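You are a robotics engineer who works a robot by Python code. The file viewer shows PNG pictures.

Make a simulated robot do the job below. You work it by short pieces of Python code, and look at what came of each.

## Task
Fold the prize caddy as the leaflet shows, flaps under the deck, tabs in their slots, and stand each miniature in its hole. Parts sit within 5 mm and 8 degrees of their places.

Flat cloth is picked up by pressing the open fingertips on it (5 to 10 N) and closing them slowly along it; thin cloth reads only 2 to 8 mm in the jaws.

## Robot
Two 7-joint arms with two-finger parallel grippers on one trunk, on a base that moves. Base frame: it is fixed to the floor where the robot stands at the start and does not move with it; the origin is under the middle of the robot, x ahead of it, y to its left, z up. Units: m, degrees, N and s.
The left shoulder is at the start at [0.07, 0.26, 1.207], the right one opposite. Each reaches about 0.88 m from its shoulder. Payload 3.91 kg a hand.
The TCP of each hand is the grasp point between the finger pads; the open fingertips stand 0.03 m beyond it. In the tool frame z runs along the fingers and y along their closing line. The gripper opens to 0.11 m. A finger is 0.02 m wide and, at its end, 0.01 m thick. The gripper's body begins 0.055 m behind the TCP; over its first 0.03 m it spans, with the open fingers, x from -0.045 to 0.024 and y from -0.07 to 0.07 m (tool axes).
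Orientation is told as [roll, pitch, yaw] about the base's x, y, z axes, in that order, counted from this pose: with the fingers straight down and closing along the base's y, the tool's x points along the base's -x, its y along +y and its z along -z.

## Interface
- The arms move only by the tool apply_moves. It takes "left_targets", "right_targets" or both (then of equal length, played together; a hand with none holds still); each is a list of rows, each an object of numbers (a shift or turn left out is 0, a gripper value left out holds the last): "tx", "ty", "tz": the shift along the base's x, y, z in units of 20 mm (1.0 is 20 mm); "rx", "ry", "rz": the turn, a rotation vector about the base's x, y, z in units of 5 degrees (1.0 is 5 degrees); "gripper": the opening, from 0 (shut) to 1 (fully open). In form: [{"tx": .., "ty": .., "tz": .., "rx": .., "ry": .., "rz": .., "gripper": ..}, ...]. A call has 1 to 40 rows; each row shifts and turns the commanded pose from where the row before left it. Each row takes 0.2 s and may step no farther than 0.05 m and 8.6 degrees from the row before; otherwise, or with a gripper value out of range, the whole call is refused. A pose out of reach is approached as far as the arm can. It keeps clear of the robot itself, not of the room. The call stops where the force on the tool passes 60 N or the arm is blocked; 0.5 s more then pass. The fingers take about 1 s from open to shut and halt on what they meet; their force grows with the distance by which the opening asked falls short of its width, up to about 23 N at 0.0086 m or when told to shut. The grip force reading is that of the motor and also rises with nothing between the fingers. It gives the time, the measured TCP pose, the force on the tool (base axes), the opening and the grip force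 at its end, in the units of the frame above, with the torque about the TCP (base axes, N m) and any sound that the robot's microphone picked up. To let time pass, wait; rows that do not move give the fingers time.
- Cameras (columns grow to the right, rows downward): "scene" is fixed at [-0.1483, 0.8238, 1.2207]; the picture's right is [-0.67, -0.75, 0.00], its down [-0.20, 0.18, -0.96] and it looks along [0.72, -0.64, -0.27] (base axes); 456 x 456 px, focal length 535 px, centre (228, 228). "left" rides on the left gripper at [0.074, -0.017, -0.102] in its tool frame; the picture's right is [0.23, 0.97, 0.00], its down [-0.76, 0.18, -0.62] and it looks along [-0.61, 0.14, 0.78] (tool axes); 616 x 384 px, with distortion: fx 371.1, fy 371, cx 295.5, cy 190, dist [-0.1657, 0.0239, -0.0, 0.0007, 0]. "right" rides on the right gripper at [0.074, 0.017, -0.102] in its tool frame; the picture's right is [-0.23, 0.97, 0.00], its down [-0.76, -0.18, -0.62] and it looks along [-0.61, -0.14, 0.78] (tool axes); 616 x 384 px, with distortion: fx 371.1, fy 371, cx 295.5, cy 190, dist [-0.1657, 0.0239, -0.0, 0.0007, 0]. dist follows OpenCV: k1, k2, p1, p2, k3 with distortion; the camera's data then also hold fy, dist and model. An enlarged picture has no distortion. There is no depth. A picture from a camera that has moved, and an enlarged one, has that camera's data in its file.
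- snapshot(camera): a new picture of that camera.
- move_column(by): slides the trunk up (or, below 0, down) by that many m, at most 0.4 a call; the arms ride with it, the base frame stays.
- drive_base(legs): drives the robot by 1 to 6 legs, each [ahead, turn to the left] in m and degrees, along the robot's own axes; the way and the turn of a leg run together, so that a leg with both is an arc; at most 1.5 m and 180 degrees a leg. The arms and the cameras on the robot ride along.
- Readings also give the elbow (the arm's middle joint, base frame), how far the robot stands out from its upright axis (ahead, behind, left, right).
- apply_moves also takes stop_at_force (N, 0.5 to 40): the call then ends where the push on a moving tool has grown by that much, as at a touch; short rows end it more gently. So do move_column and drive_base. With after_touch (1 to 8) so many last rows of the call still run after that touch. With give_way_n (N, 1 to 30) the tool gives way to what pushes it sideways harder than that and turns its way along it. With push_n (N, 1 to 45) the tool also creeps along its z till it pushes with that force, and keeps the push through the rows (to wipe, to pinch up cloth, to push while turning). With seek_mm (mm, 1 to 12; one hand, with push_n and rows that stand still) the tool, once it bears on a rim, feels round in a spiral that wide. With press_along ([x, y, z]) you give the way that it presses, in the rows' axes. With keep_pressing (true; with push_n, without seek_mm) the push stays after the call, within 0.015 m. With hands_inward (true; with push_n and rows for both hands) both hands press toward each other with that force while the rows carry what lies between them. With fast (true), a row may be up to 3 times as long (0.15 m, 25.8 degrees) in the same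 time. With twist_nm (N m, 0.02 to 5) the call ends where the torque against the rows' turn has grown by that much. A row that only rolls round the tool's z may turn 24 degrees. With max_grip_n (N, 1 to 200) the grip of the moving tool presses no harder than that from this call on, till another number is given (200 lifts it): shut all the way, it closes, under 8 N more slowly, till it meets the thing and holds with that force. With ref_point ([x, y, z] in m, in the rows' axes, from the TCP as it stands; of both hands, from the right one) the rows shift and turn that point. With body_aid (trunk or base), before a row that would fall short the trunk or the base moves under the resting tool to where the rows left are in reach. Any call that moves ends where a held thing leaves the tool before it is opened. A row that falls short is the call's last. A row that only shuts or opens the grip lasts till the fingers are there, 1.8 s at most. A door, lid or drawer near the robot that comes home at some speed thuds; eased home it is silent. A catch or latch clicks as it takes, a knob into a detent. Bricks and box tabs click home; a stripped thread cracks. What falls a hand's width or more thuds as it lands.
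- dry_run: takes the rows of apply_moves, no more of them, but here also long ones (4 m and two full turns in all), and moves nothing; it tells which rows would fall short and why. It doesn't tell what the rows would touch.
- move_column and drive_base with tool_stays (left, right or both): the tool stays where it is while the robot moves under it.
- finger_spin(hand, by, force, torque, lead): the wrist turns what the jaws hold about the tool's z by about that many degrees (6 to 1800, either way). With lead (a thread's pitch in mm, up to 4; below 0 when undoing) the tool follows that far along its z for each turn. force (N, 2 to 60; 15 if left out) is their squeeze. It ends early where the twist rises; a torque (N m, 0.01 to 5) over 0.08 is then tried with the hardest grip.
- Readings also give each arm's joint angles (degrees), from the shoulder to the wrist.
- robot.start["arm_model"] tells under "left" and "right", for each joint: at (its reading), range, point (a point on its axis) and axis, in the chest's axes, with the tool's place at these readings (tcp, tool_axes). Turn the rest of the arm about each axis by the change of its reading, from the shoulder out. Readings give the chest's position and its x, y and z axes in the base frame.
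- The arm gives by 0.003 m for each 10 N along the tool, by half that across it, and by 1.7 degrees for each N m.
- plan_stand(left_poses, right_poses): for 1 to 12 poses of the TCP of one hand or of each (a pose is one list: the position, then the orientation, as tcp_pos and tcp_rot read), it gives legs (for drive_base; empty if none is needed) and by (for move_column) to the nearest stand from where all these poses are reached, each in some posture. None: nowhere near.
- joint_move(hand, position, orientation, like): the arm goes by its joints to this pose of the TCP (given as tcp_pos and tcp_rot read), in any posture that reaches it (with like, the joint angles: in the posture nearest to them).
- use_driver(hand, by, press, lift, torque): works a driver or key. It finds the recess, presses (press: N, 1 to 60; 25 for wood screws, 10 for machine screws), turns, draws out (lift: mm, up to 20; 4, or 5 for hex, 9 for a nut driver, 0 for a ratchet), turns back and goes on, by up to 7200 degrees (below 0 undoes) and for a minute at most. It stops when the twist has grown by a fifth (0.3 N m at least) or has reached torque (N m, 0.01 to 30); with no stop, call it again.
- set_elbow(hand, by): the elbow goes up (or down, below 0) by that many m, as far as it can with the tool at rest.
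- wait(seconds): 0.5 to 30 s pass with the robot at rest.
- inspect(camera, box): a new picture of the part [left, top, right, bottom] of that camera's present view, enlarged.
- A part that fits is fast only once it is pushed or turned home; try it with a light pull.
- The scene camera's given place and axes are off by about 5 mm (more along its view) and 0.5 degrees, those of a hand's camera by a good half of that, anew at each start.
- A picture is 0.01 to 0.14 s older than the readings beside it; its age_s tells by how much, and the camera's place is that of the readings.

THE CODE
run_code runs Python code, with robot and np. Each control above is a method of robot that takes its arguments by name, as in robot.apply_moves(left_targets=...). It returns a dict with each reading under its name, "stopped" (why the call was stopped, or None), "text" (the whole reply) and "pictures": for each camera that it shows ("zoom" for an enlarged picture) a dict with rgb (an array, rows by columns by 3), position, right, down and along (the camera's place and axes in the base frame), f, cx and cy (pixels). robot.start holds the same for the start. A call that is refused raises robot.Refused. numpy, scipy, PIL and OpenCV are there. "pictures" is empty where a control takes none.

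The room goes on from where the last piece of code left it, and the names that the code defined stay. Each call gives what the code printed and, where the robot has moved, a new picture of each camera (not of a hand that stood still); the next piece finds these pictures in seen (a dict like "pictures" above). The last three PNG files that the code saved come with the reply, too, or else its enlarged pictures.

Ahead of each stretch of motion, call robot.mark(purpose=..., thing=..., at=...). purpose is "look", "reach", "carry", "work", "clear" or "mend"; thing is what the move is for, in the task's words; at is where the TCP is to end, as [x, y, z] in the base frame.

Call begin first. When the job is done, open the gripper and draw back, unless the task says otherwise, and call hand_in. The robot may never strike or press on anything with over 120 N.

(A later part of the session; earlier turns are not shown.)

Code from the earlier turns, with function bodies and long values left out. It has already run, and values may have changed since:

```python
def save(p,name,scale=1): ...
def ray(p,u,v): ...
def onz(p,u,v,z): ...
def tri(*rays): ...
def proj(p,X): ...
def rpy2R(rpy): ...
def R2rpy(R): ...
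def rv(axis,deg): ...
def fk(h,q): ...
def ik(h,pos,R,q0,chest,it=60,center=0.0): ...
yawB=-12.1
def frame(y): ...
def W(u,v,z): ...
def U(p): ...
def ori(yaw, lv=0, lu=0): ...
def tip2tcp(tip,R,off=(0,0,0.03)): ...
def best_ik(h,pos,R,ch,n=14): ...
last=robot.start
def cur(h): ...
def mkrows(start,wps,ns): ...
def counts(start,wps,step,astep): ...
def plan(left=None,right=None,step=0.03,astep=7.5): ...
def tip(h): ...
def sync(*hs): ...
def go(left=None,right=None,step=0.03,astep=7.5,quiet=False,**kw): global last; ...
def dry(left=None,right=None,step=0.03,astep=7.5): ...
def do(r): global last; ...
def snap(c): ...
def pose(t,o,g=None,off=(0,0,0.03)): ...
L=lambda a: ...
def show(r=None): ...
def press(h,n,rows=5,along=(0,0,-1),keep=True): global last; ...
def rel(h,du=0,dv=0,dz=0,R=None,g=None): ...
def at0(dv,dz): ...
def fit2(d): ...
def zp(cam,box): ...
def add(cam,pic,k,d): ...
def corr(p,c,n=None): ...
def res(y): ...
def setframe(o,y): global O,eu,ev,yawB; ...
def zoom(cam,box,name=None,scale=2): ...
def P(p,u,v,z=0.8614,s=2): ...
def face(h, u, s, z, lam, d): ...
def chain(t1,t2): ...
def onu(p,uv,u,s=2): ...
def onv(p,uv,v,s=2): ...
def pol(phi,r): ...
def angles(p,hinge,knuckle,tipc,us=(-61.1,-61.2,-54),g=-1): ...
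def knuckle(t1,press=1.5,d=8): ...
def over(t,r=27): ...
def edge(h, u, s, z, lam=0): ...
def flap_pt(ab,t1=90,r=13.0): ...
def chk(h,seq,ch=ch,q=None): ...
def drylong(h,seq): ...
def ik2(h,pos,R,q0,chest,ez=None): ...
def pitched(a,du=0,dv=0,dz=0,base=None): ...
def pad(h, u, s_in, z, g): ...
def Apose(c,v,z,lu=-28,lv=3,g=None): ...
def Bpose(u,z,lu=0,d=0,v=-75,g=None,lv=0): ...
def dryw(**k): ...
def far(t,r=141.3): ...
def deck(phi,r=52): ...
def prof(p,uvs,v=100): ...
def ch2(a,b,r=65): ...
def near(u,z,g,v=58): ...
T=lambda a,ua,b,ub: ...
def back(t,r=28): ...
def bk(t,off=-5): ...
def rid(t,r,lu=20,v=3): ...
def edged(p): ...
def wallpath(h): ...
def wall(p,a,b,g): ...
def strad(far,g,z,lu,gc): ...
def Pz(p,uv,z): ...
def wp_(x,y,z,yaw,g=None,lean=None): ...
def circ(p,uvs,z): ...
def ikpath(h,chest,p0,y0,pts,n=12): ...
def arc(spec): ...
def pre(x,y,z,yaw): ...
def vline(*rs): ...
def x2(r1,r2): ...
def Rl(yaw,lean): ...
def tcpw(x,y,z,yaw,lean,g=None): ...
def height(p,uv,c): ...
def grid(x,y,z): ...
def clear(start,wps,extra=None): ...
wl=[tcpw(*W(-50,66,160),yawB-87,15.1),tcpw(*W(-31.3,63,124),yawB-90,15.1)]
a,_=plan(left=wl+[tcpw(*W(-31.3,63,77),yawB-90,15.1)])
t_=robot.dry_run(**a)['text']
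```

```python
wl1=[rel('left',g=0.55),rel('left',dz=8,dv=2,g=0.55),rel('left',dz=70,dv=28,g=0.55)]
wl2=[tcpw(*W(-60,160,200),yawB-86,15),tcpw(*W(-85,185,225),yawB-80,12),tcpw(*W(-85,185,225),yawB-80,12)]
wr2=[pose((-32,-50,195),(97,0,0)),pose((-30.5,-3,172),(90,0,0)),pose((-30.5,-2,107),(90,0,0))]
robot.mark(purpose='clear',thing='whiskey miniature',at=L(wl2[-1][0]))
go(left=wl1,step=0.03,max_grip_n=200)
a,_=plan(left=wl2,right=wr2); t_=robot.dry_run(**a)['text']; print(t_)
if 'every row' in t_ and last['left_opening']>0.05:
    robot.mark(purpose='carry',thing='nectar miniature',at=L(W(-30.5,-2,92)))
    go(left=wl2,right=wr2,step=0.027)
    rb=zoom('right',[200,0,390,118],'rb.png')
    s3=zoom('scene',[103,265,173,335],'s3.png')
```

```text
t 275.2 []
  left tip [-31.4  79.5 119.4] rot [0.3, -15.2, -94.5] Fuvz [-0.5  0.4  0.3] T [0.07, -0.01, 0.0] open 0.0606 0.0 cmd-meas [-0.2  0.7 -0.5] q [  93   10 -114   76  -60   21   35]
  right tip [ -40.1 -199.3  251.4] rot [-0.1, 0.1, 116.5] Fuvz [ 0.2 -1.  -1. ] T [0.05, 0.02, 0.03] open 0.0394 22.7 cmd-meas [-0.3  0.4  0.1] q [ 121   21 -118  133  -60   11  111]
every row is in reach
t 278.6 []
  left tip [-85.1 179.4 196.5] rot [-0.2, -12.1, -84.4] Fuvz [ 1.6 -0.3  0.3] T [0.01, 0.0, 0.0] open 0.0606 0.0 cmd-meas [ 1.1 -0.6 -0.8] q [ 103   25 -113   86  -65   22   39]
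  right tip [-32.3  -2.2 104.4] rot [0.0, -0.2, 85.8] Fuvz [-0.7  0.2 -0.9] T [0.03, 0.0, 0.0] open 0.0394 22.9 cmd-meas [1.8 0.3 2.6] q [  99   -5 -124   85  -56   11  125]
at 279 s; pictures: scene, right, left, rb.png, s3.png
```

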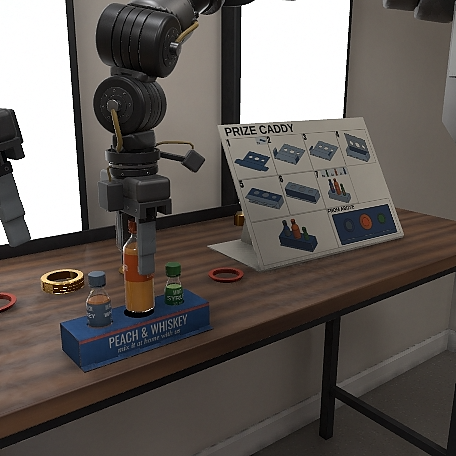

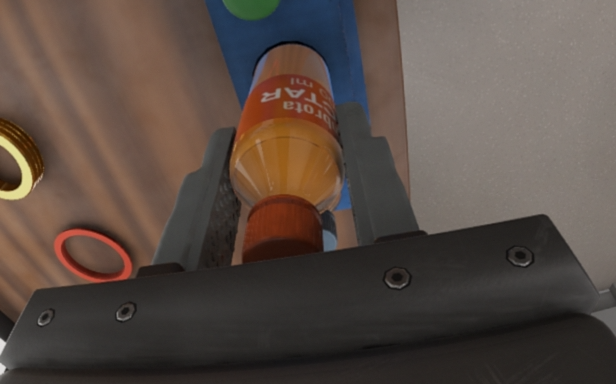

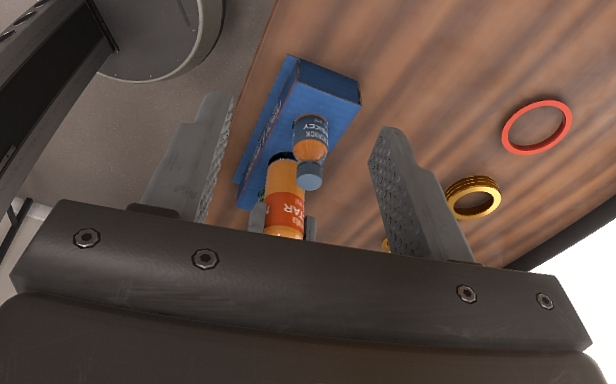

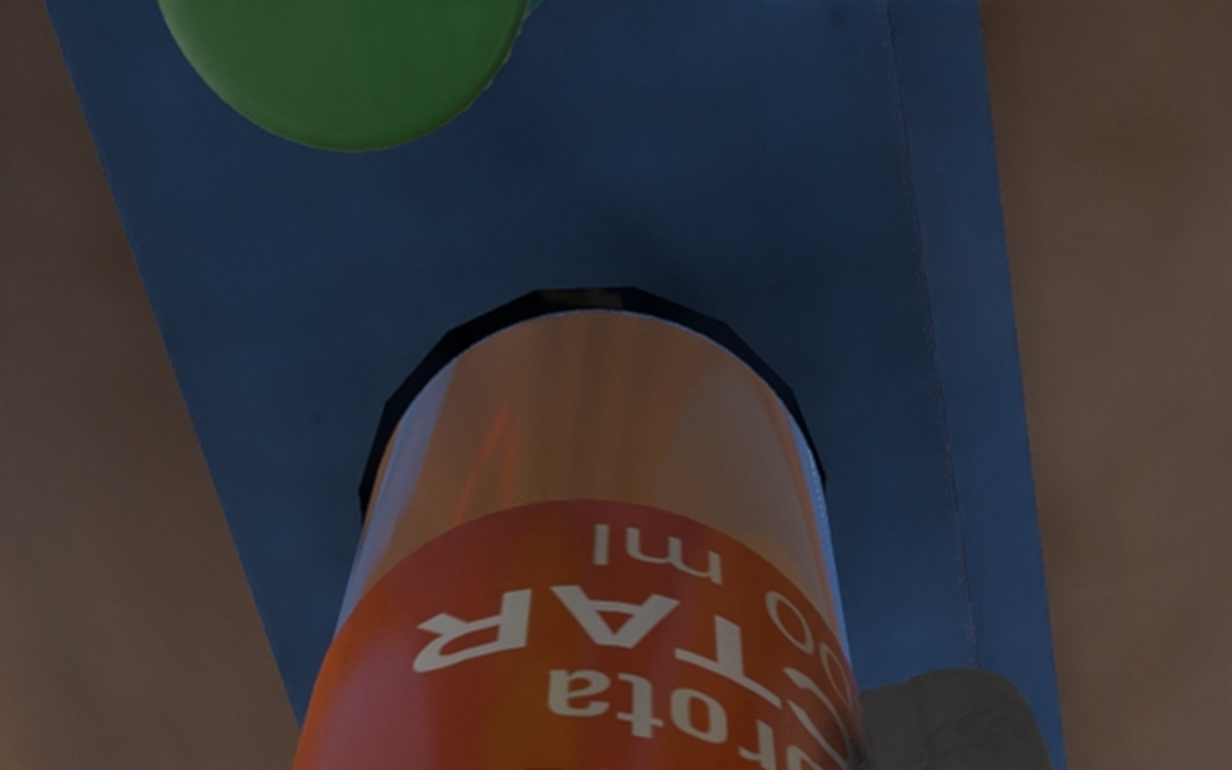

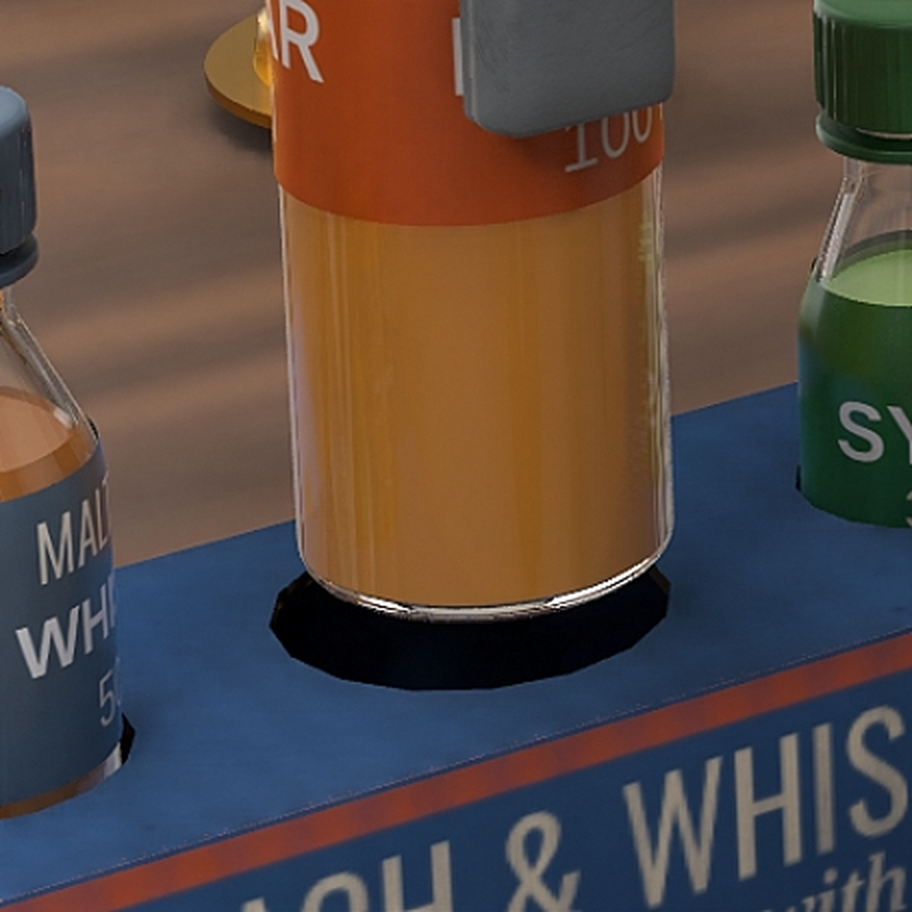

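```python
go(right=[rel('right',du=0.4,dv=2.1,dz=-3)],step=0.003)
rb=zoom('right',[200,0,390,118],'rb.png')
s3=zoom('scene',[103,265,173,335],'s3.png')
```

```text
t 279.3 []
  left tip [-85.1 179.4 196.4] rot [-0.2, -12.1, -84.4] Fuvz [-0.5  0.4  0.3] T [-0.04, 0.01, 0.0] open 0.0606 0.3 cmd-meas [ 1.1 -0.6 -0.7] q [ 103   25 -113   86  -65   22   39]
  right tip [-30.6  -1.6 103.9] rot [0.0, -0.2, 85.8] Fuvz [-0.5 -0.4 -1.7] T [0.02, -0.03, -0.01] open 0.0394 22.9 cmd-meas [0.5 1.8 0.1] q [  99   -6 -124   84  -56   12  125]
at 279 s; pictures: scene, rb.png, s3.png
```

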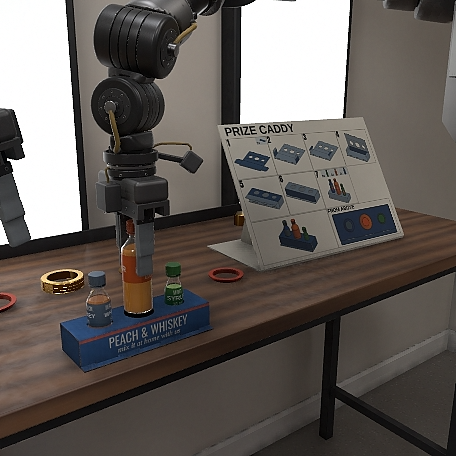

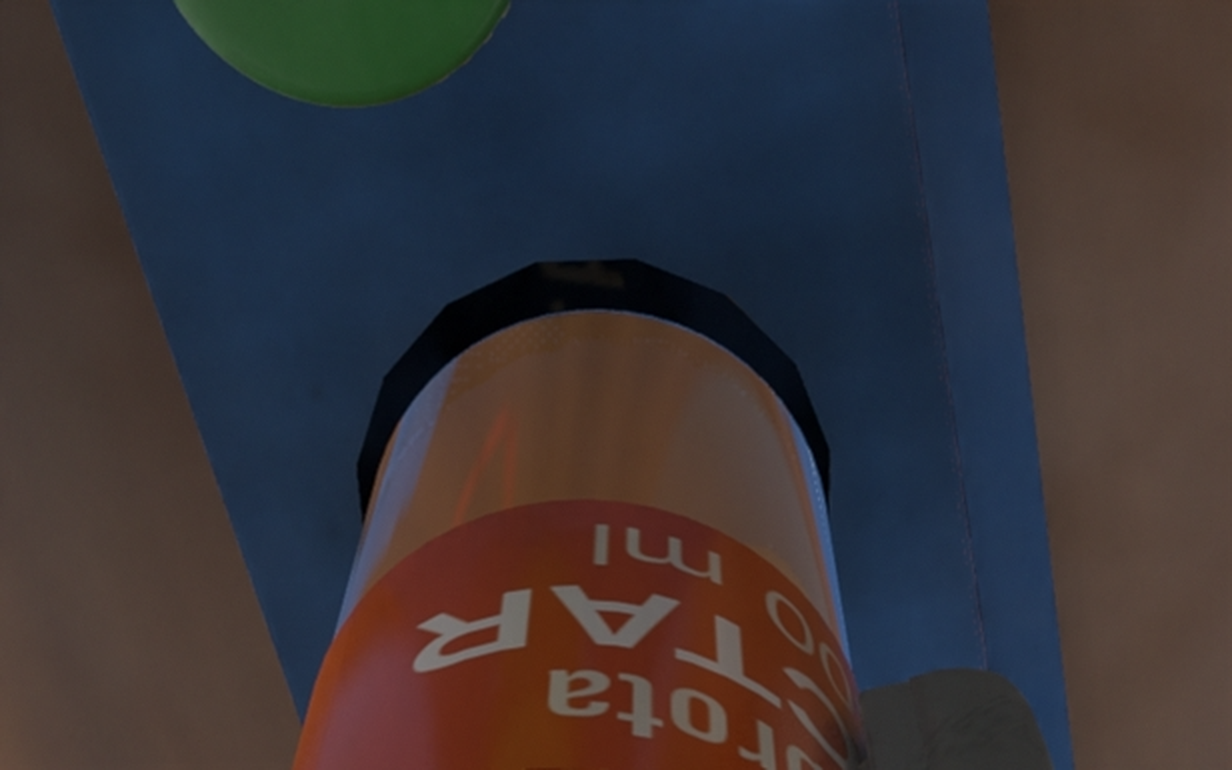

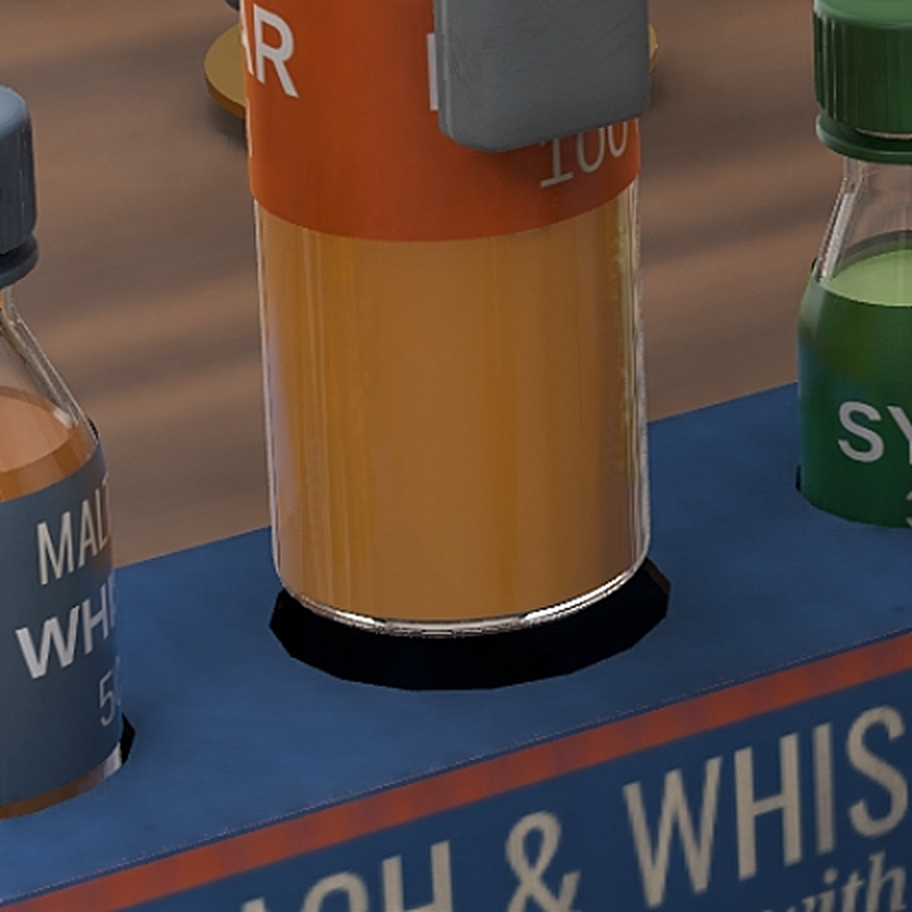

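```python
go(right=[rel('right',dz=z,dv=-0.6) for z in (-3,-8,-38,-41,-43,-45,-47)],step=0.006,stop_at_force=4)
s3=zoom('scene',[103,265,173,335],'s3.png')
```

```text
t 282.1 ["stopped in row 11 (right hand): the force on the tool changed by as much as was asked; the commanded pose now lies on the row's line, as far along as the tool got"]
  left tip [-85.3 179.3 196.5] rot [-0.2, -12.1, -84.4] Fuvz [-0.2  0.5 -0.1] T [-0.03, -0.02, 0.03] open 0.0606 0.0 cmd-meas [ 1.3 -0.5 -0.8] q [ 103   25 -113   86  -65   22   39]
  right tip [-31.3  -2.5  61.8] rot [0.0, -0.2, 85.8] Fuvz [ 0.1  0.2 -0.1] T [-0.03, -0.04, 0.05] open 0.0394 22.9 cmd-meas [ 0.  0. -0.] q [  94   -7 -126   81  -55    9  123]
at 282 s; pictures: scene, right, s3.png
```

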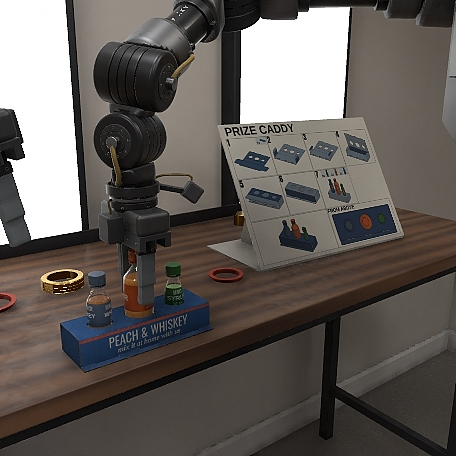

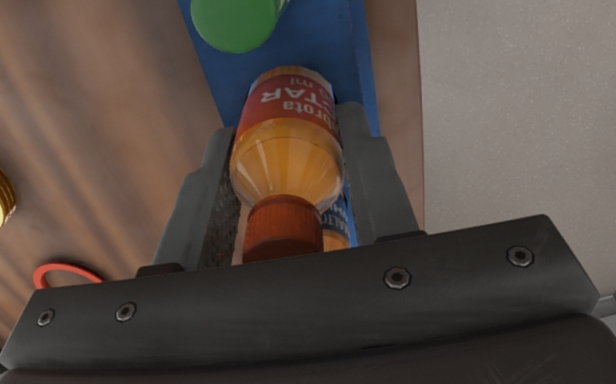

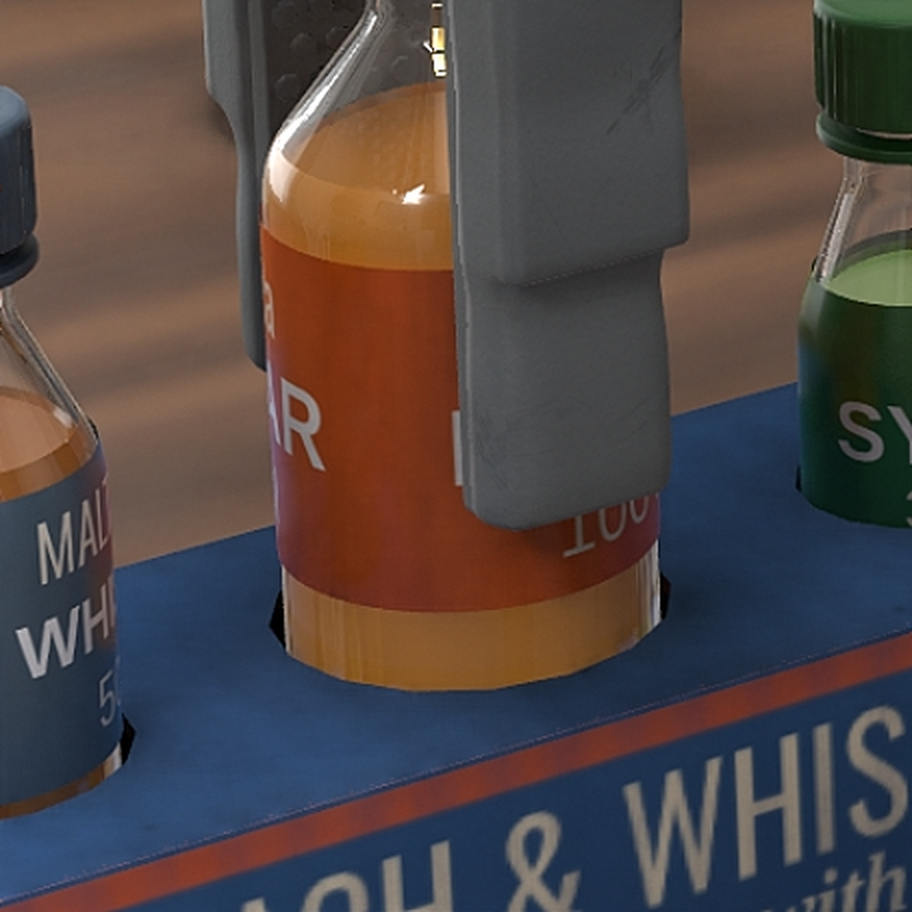

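```python
w=pose((-85,-175,185),(82,0,0),0.75)
robot.mark(purpose='clear',thing='nectar miniature',at=L(w[0]))
go(right=[rel('right',g=0.62),rel('right',dz=8,g=0.75),rel('right',dz=92,g=0.75),w],step=0.032,max_grip_n=200)
s3=zoom('scene',[50,225,225,385],'s3.png')
```

```text
t 285.3 []
  left tip [-85.2 179.4 196.5] rot [-0.2, -12.1, -84.4] Fuvz [ 0.4 -0.1  0.4] T [0.0, 0.03, 0.01] open 0.0606 0.0 cmd-meas [ 1.2 -0.6 -0.8] q [ 103   25 -113   86  -65   22   39]
  right tip [ -85.  -174.2  186. ] rot [0.1, 0.2, 77.4] Fuvz [-0.6 -1.2 -0.5] T [-0.01, 0.0, 0.04] open 0.0823 0.0 cmd-meas [-0.1 -0.9 -1. ] q [ 109   13 -115  132  -63    1  158]
at 285 s; pictures: scene, right, s3.png
```

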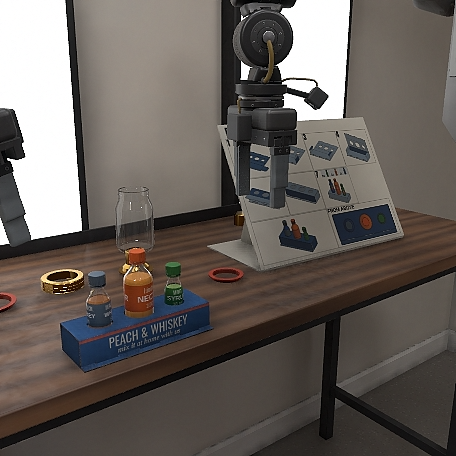

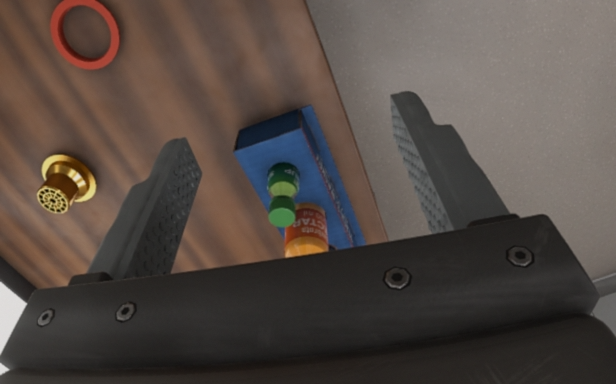

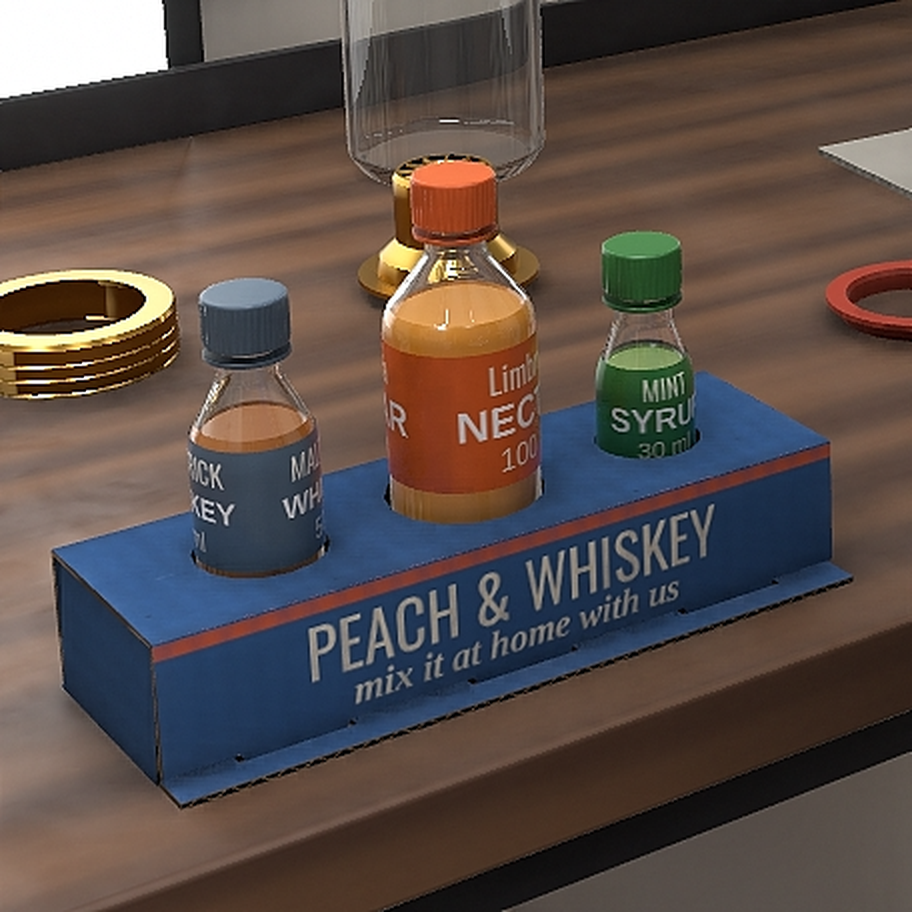

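```python
for n,uv,c in (('W',(244,292),W(-29.8,57.2,0)),('N',(454,173),W(-29.8,-1.7,0)),('S',(641,242),W(-29.4,-59.4,0))): print(n,height(s3,uv,c))
r4=zoom('right',[225,95,325,160],'r4.png'); print(U(np.array(r4['position'])))
l4=zoom('left',[275,48,375,112],'l4.png'); print(U(np.array(l4['position'])))
zl=zoom('scene',[55,315,120,380],'zl.png')
```

```text
W (np.float64(109.8), array([-0.1, -0.1]))
N (np.float64(129.5), array([-0.5, -0.8]))
S (np.float64(98.1), array([0.1, 0.1]))
[-112.3 -243.6  319. ]
[-123.   273.1  312.6]
at 285 s; pictures: r4.png, l4.png, zl.png
```

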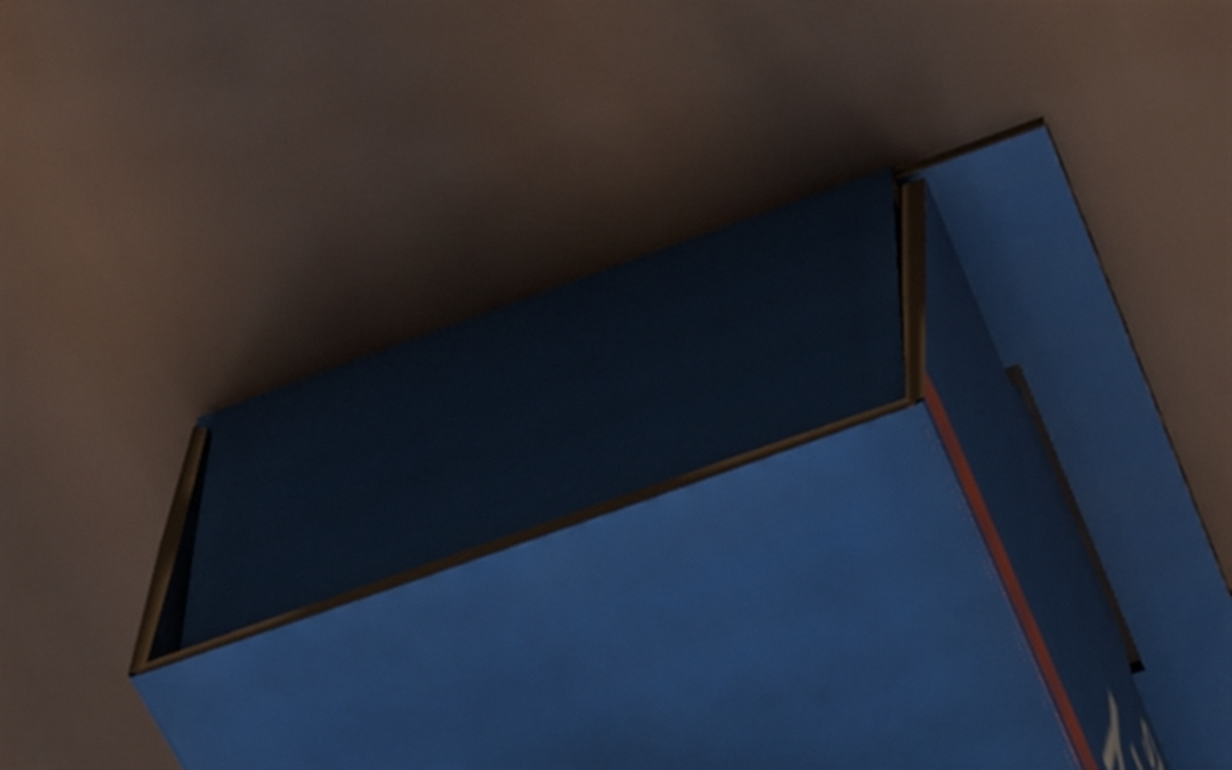

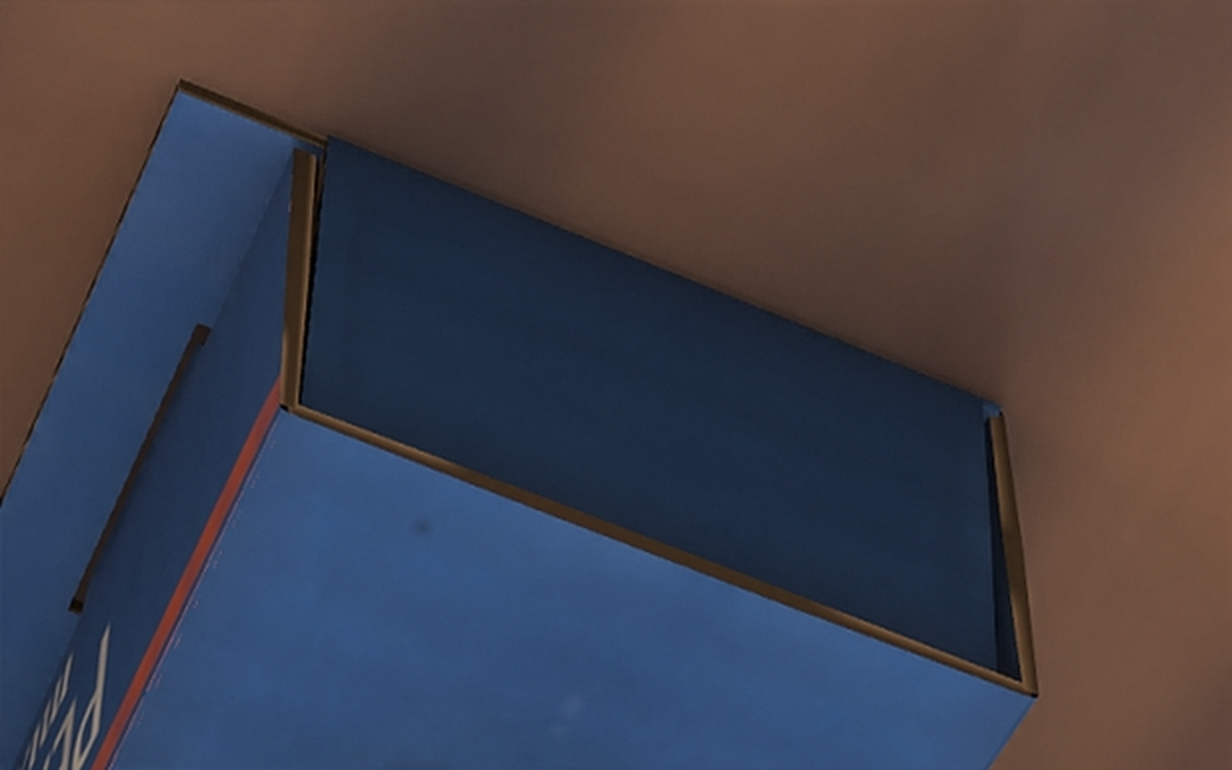

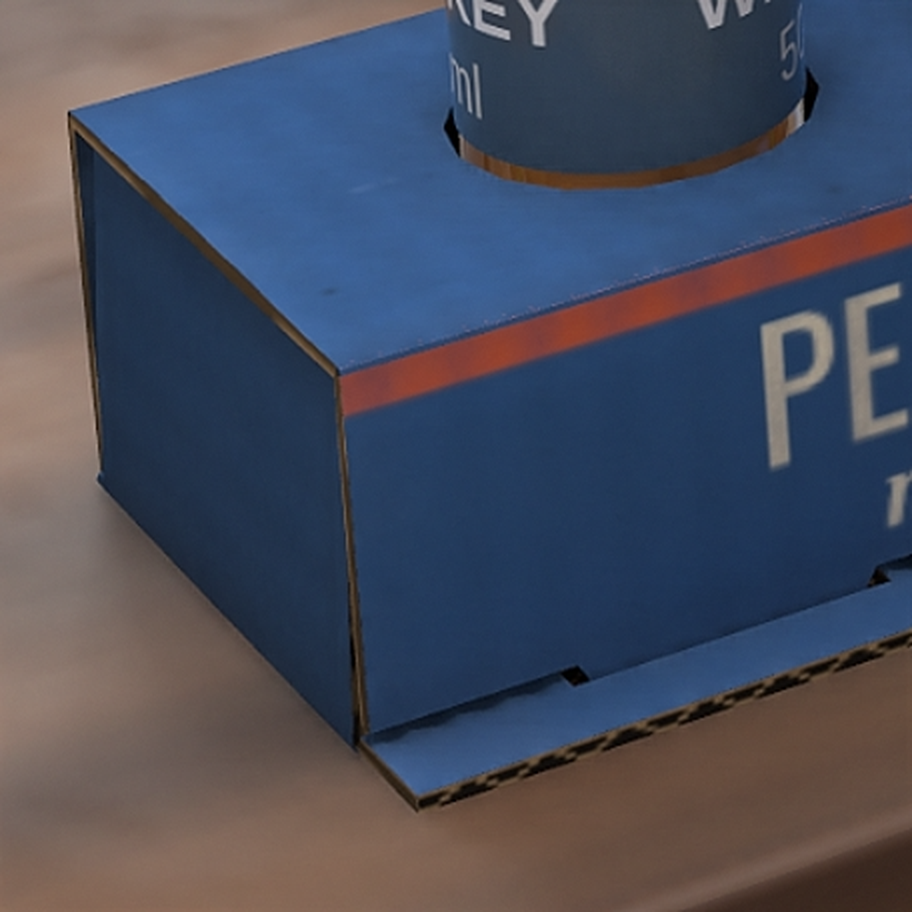

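Request:
hand_in()

```text
Handed in.
```

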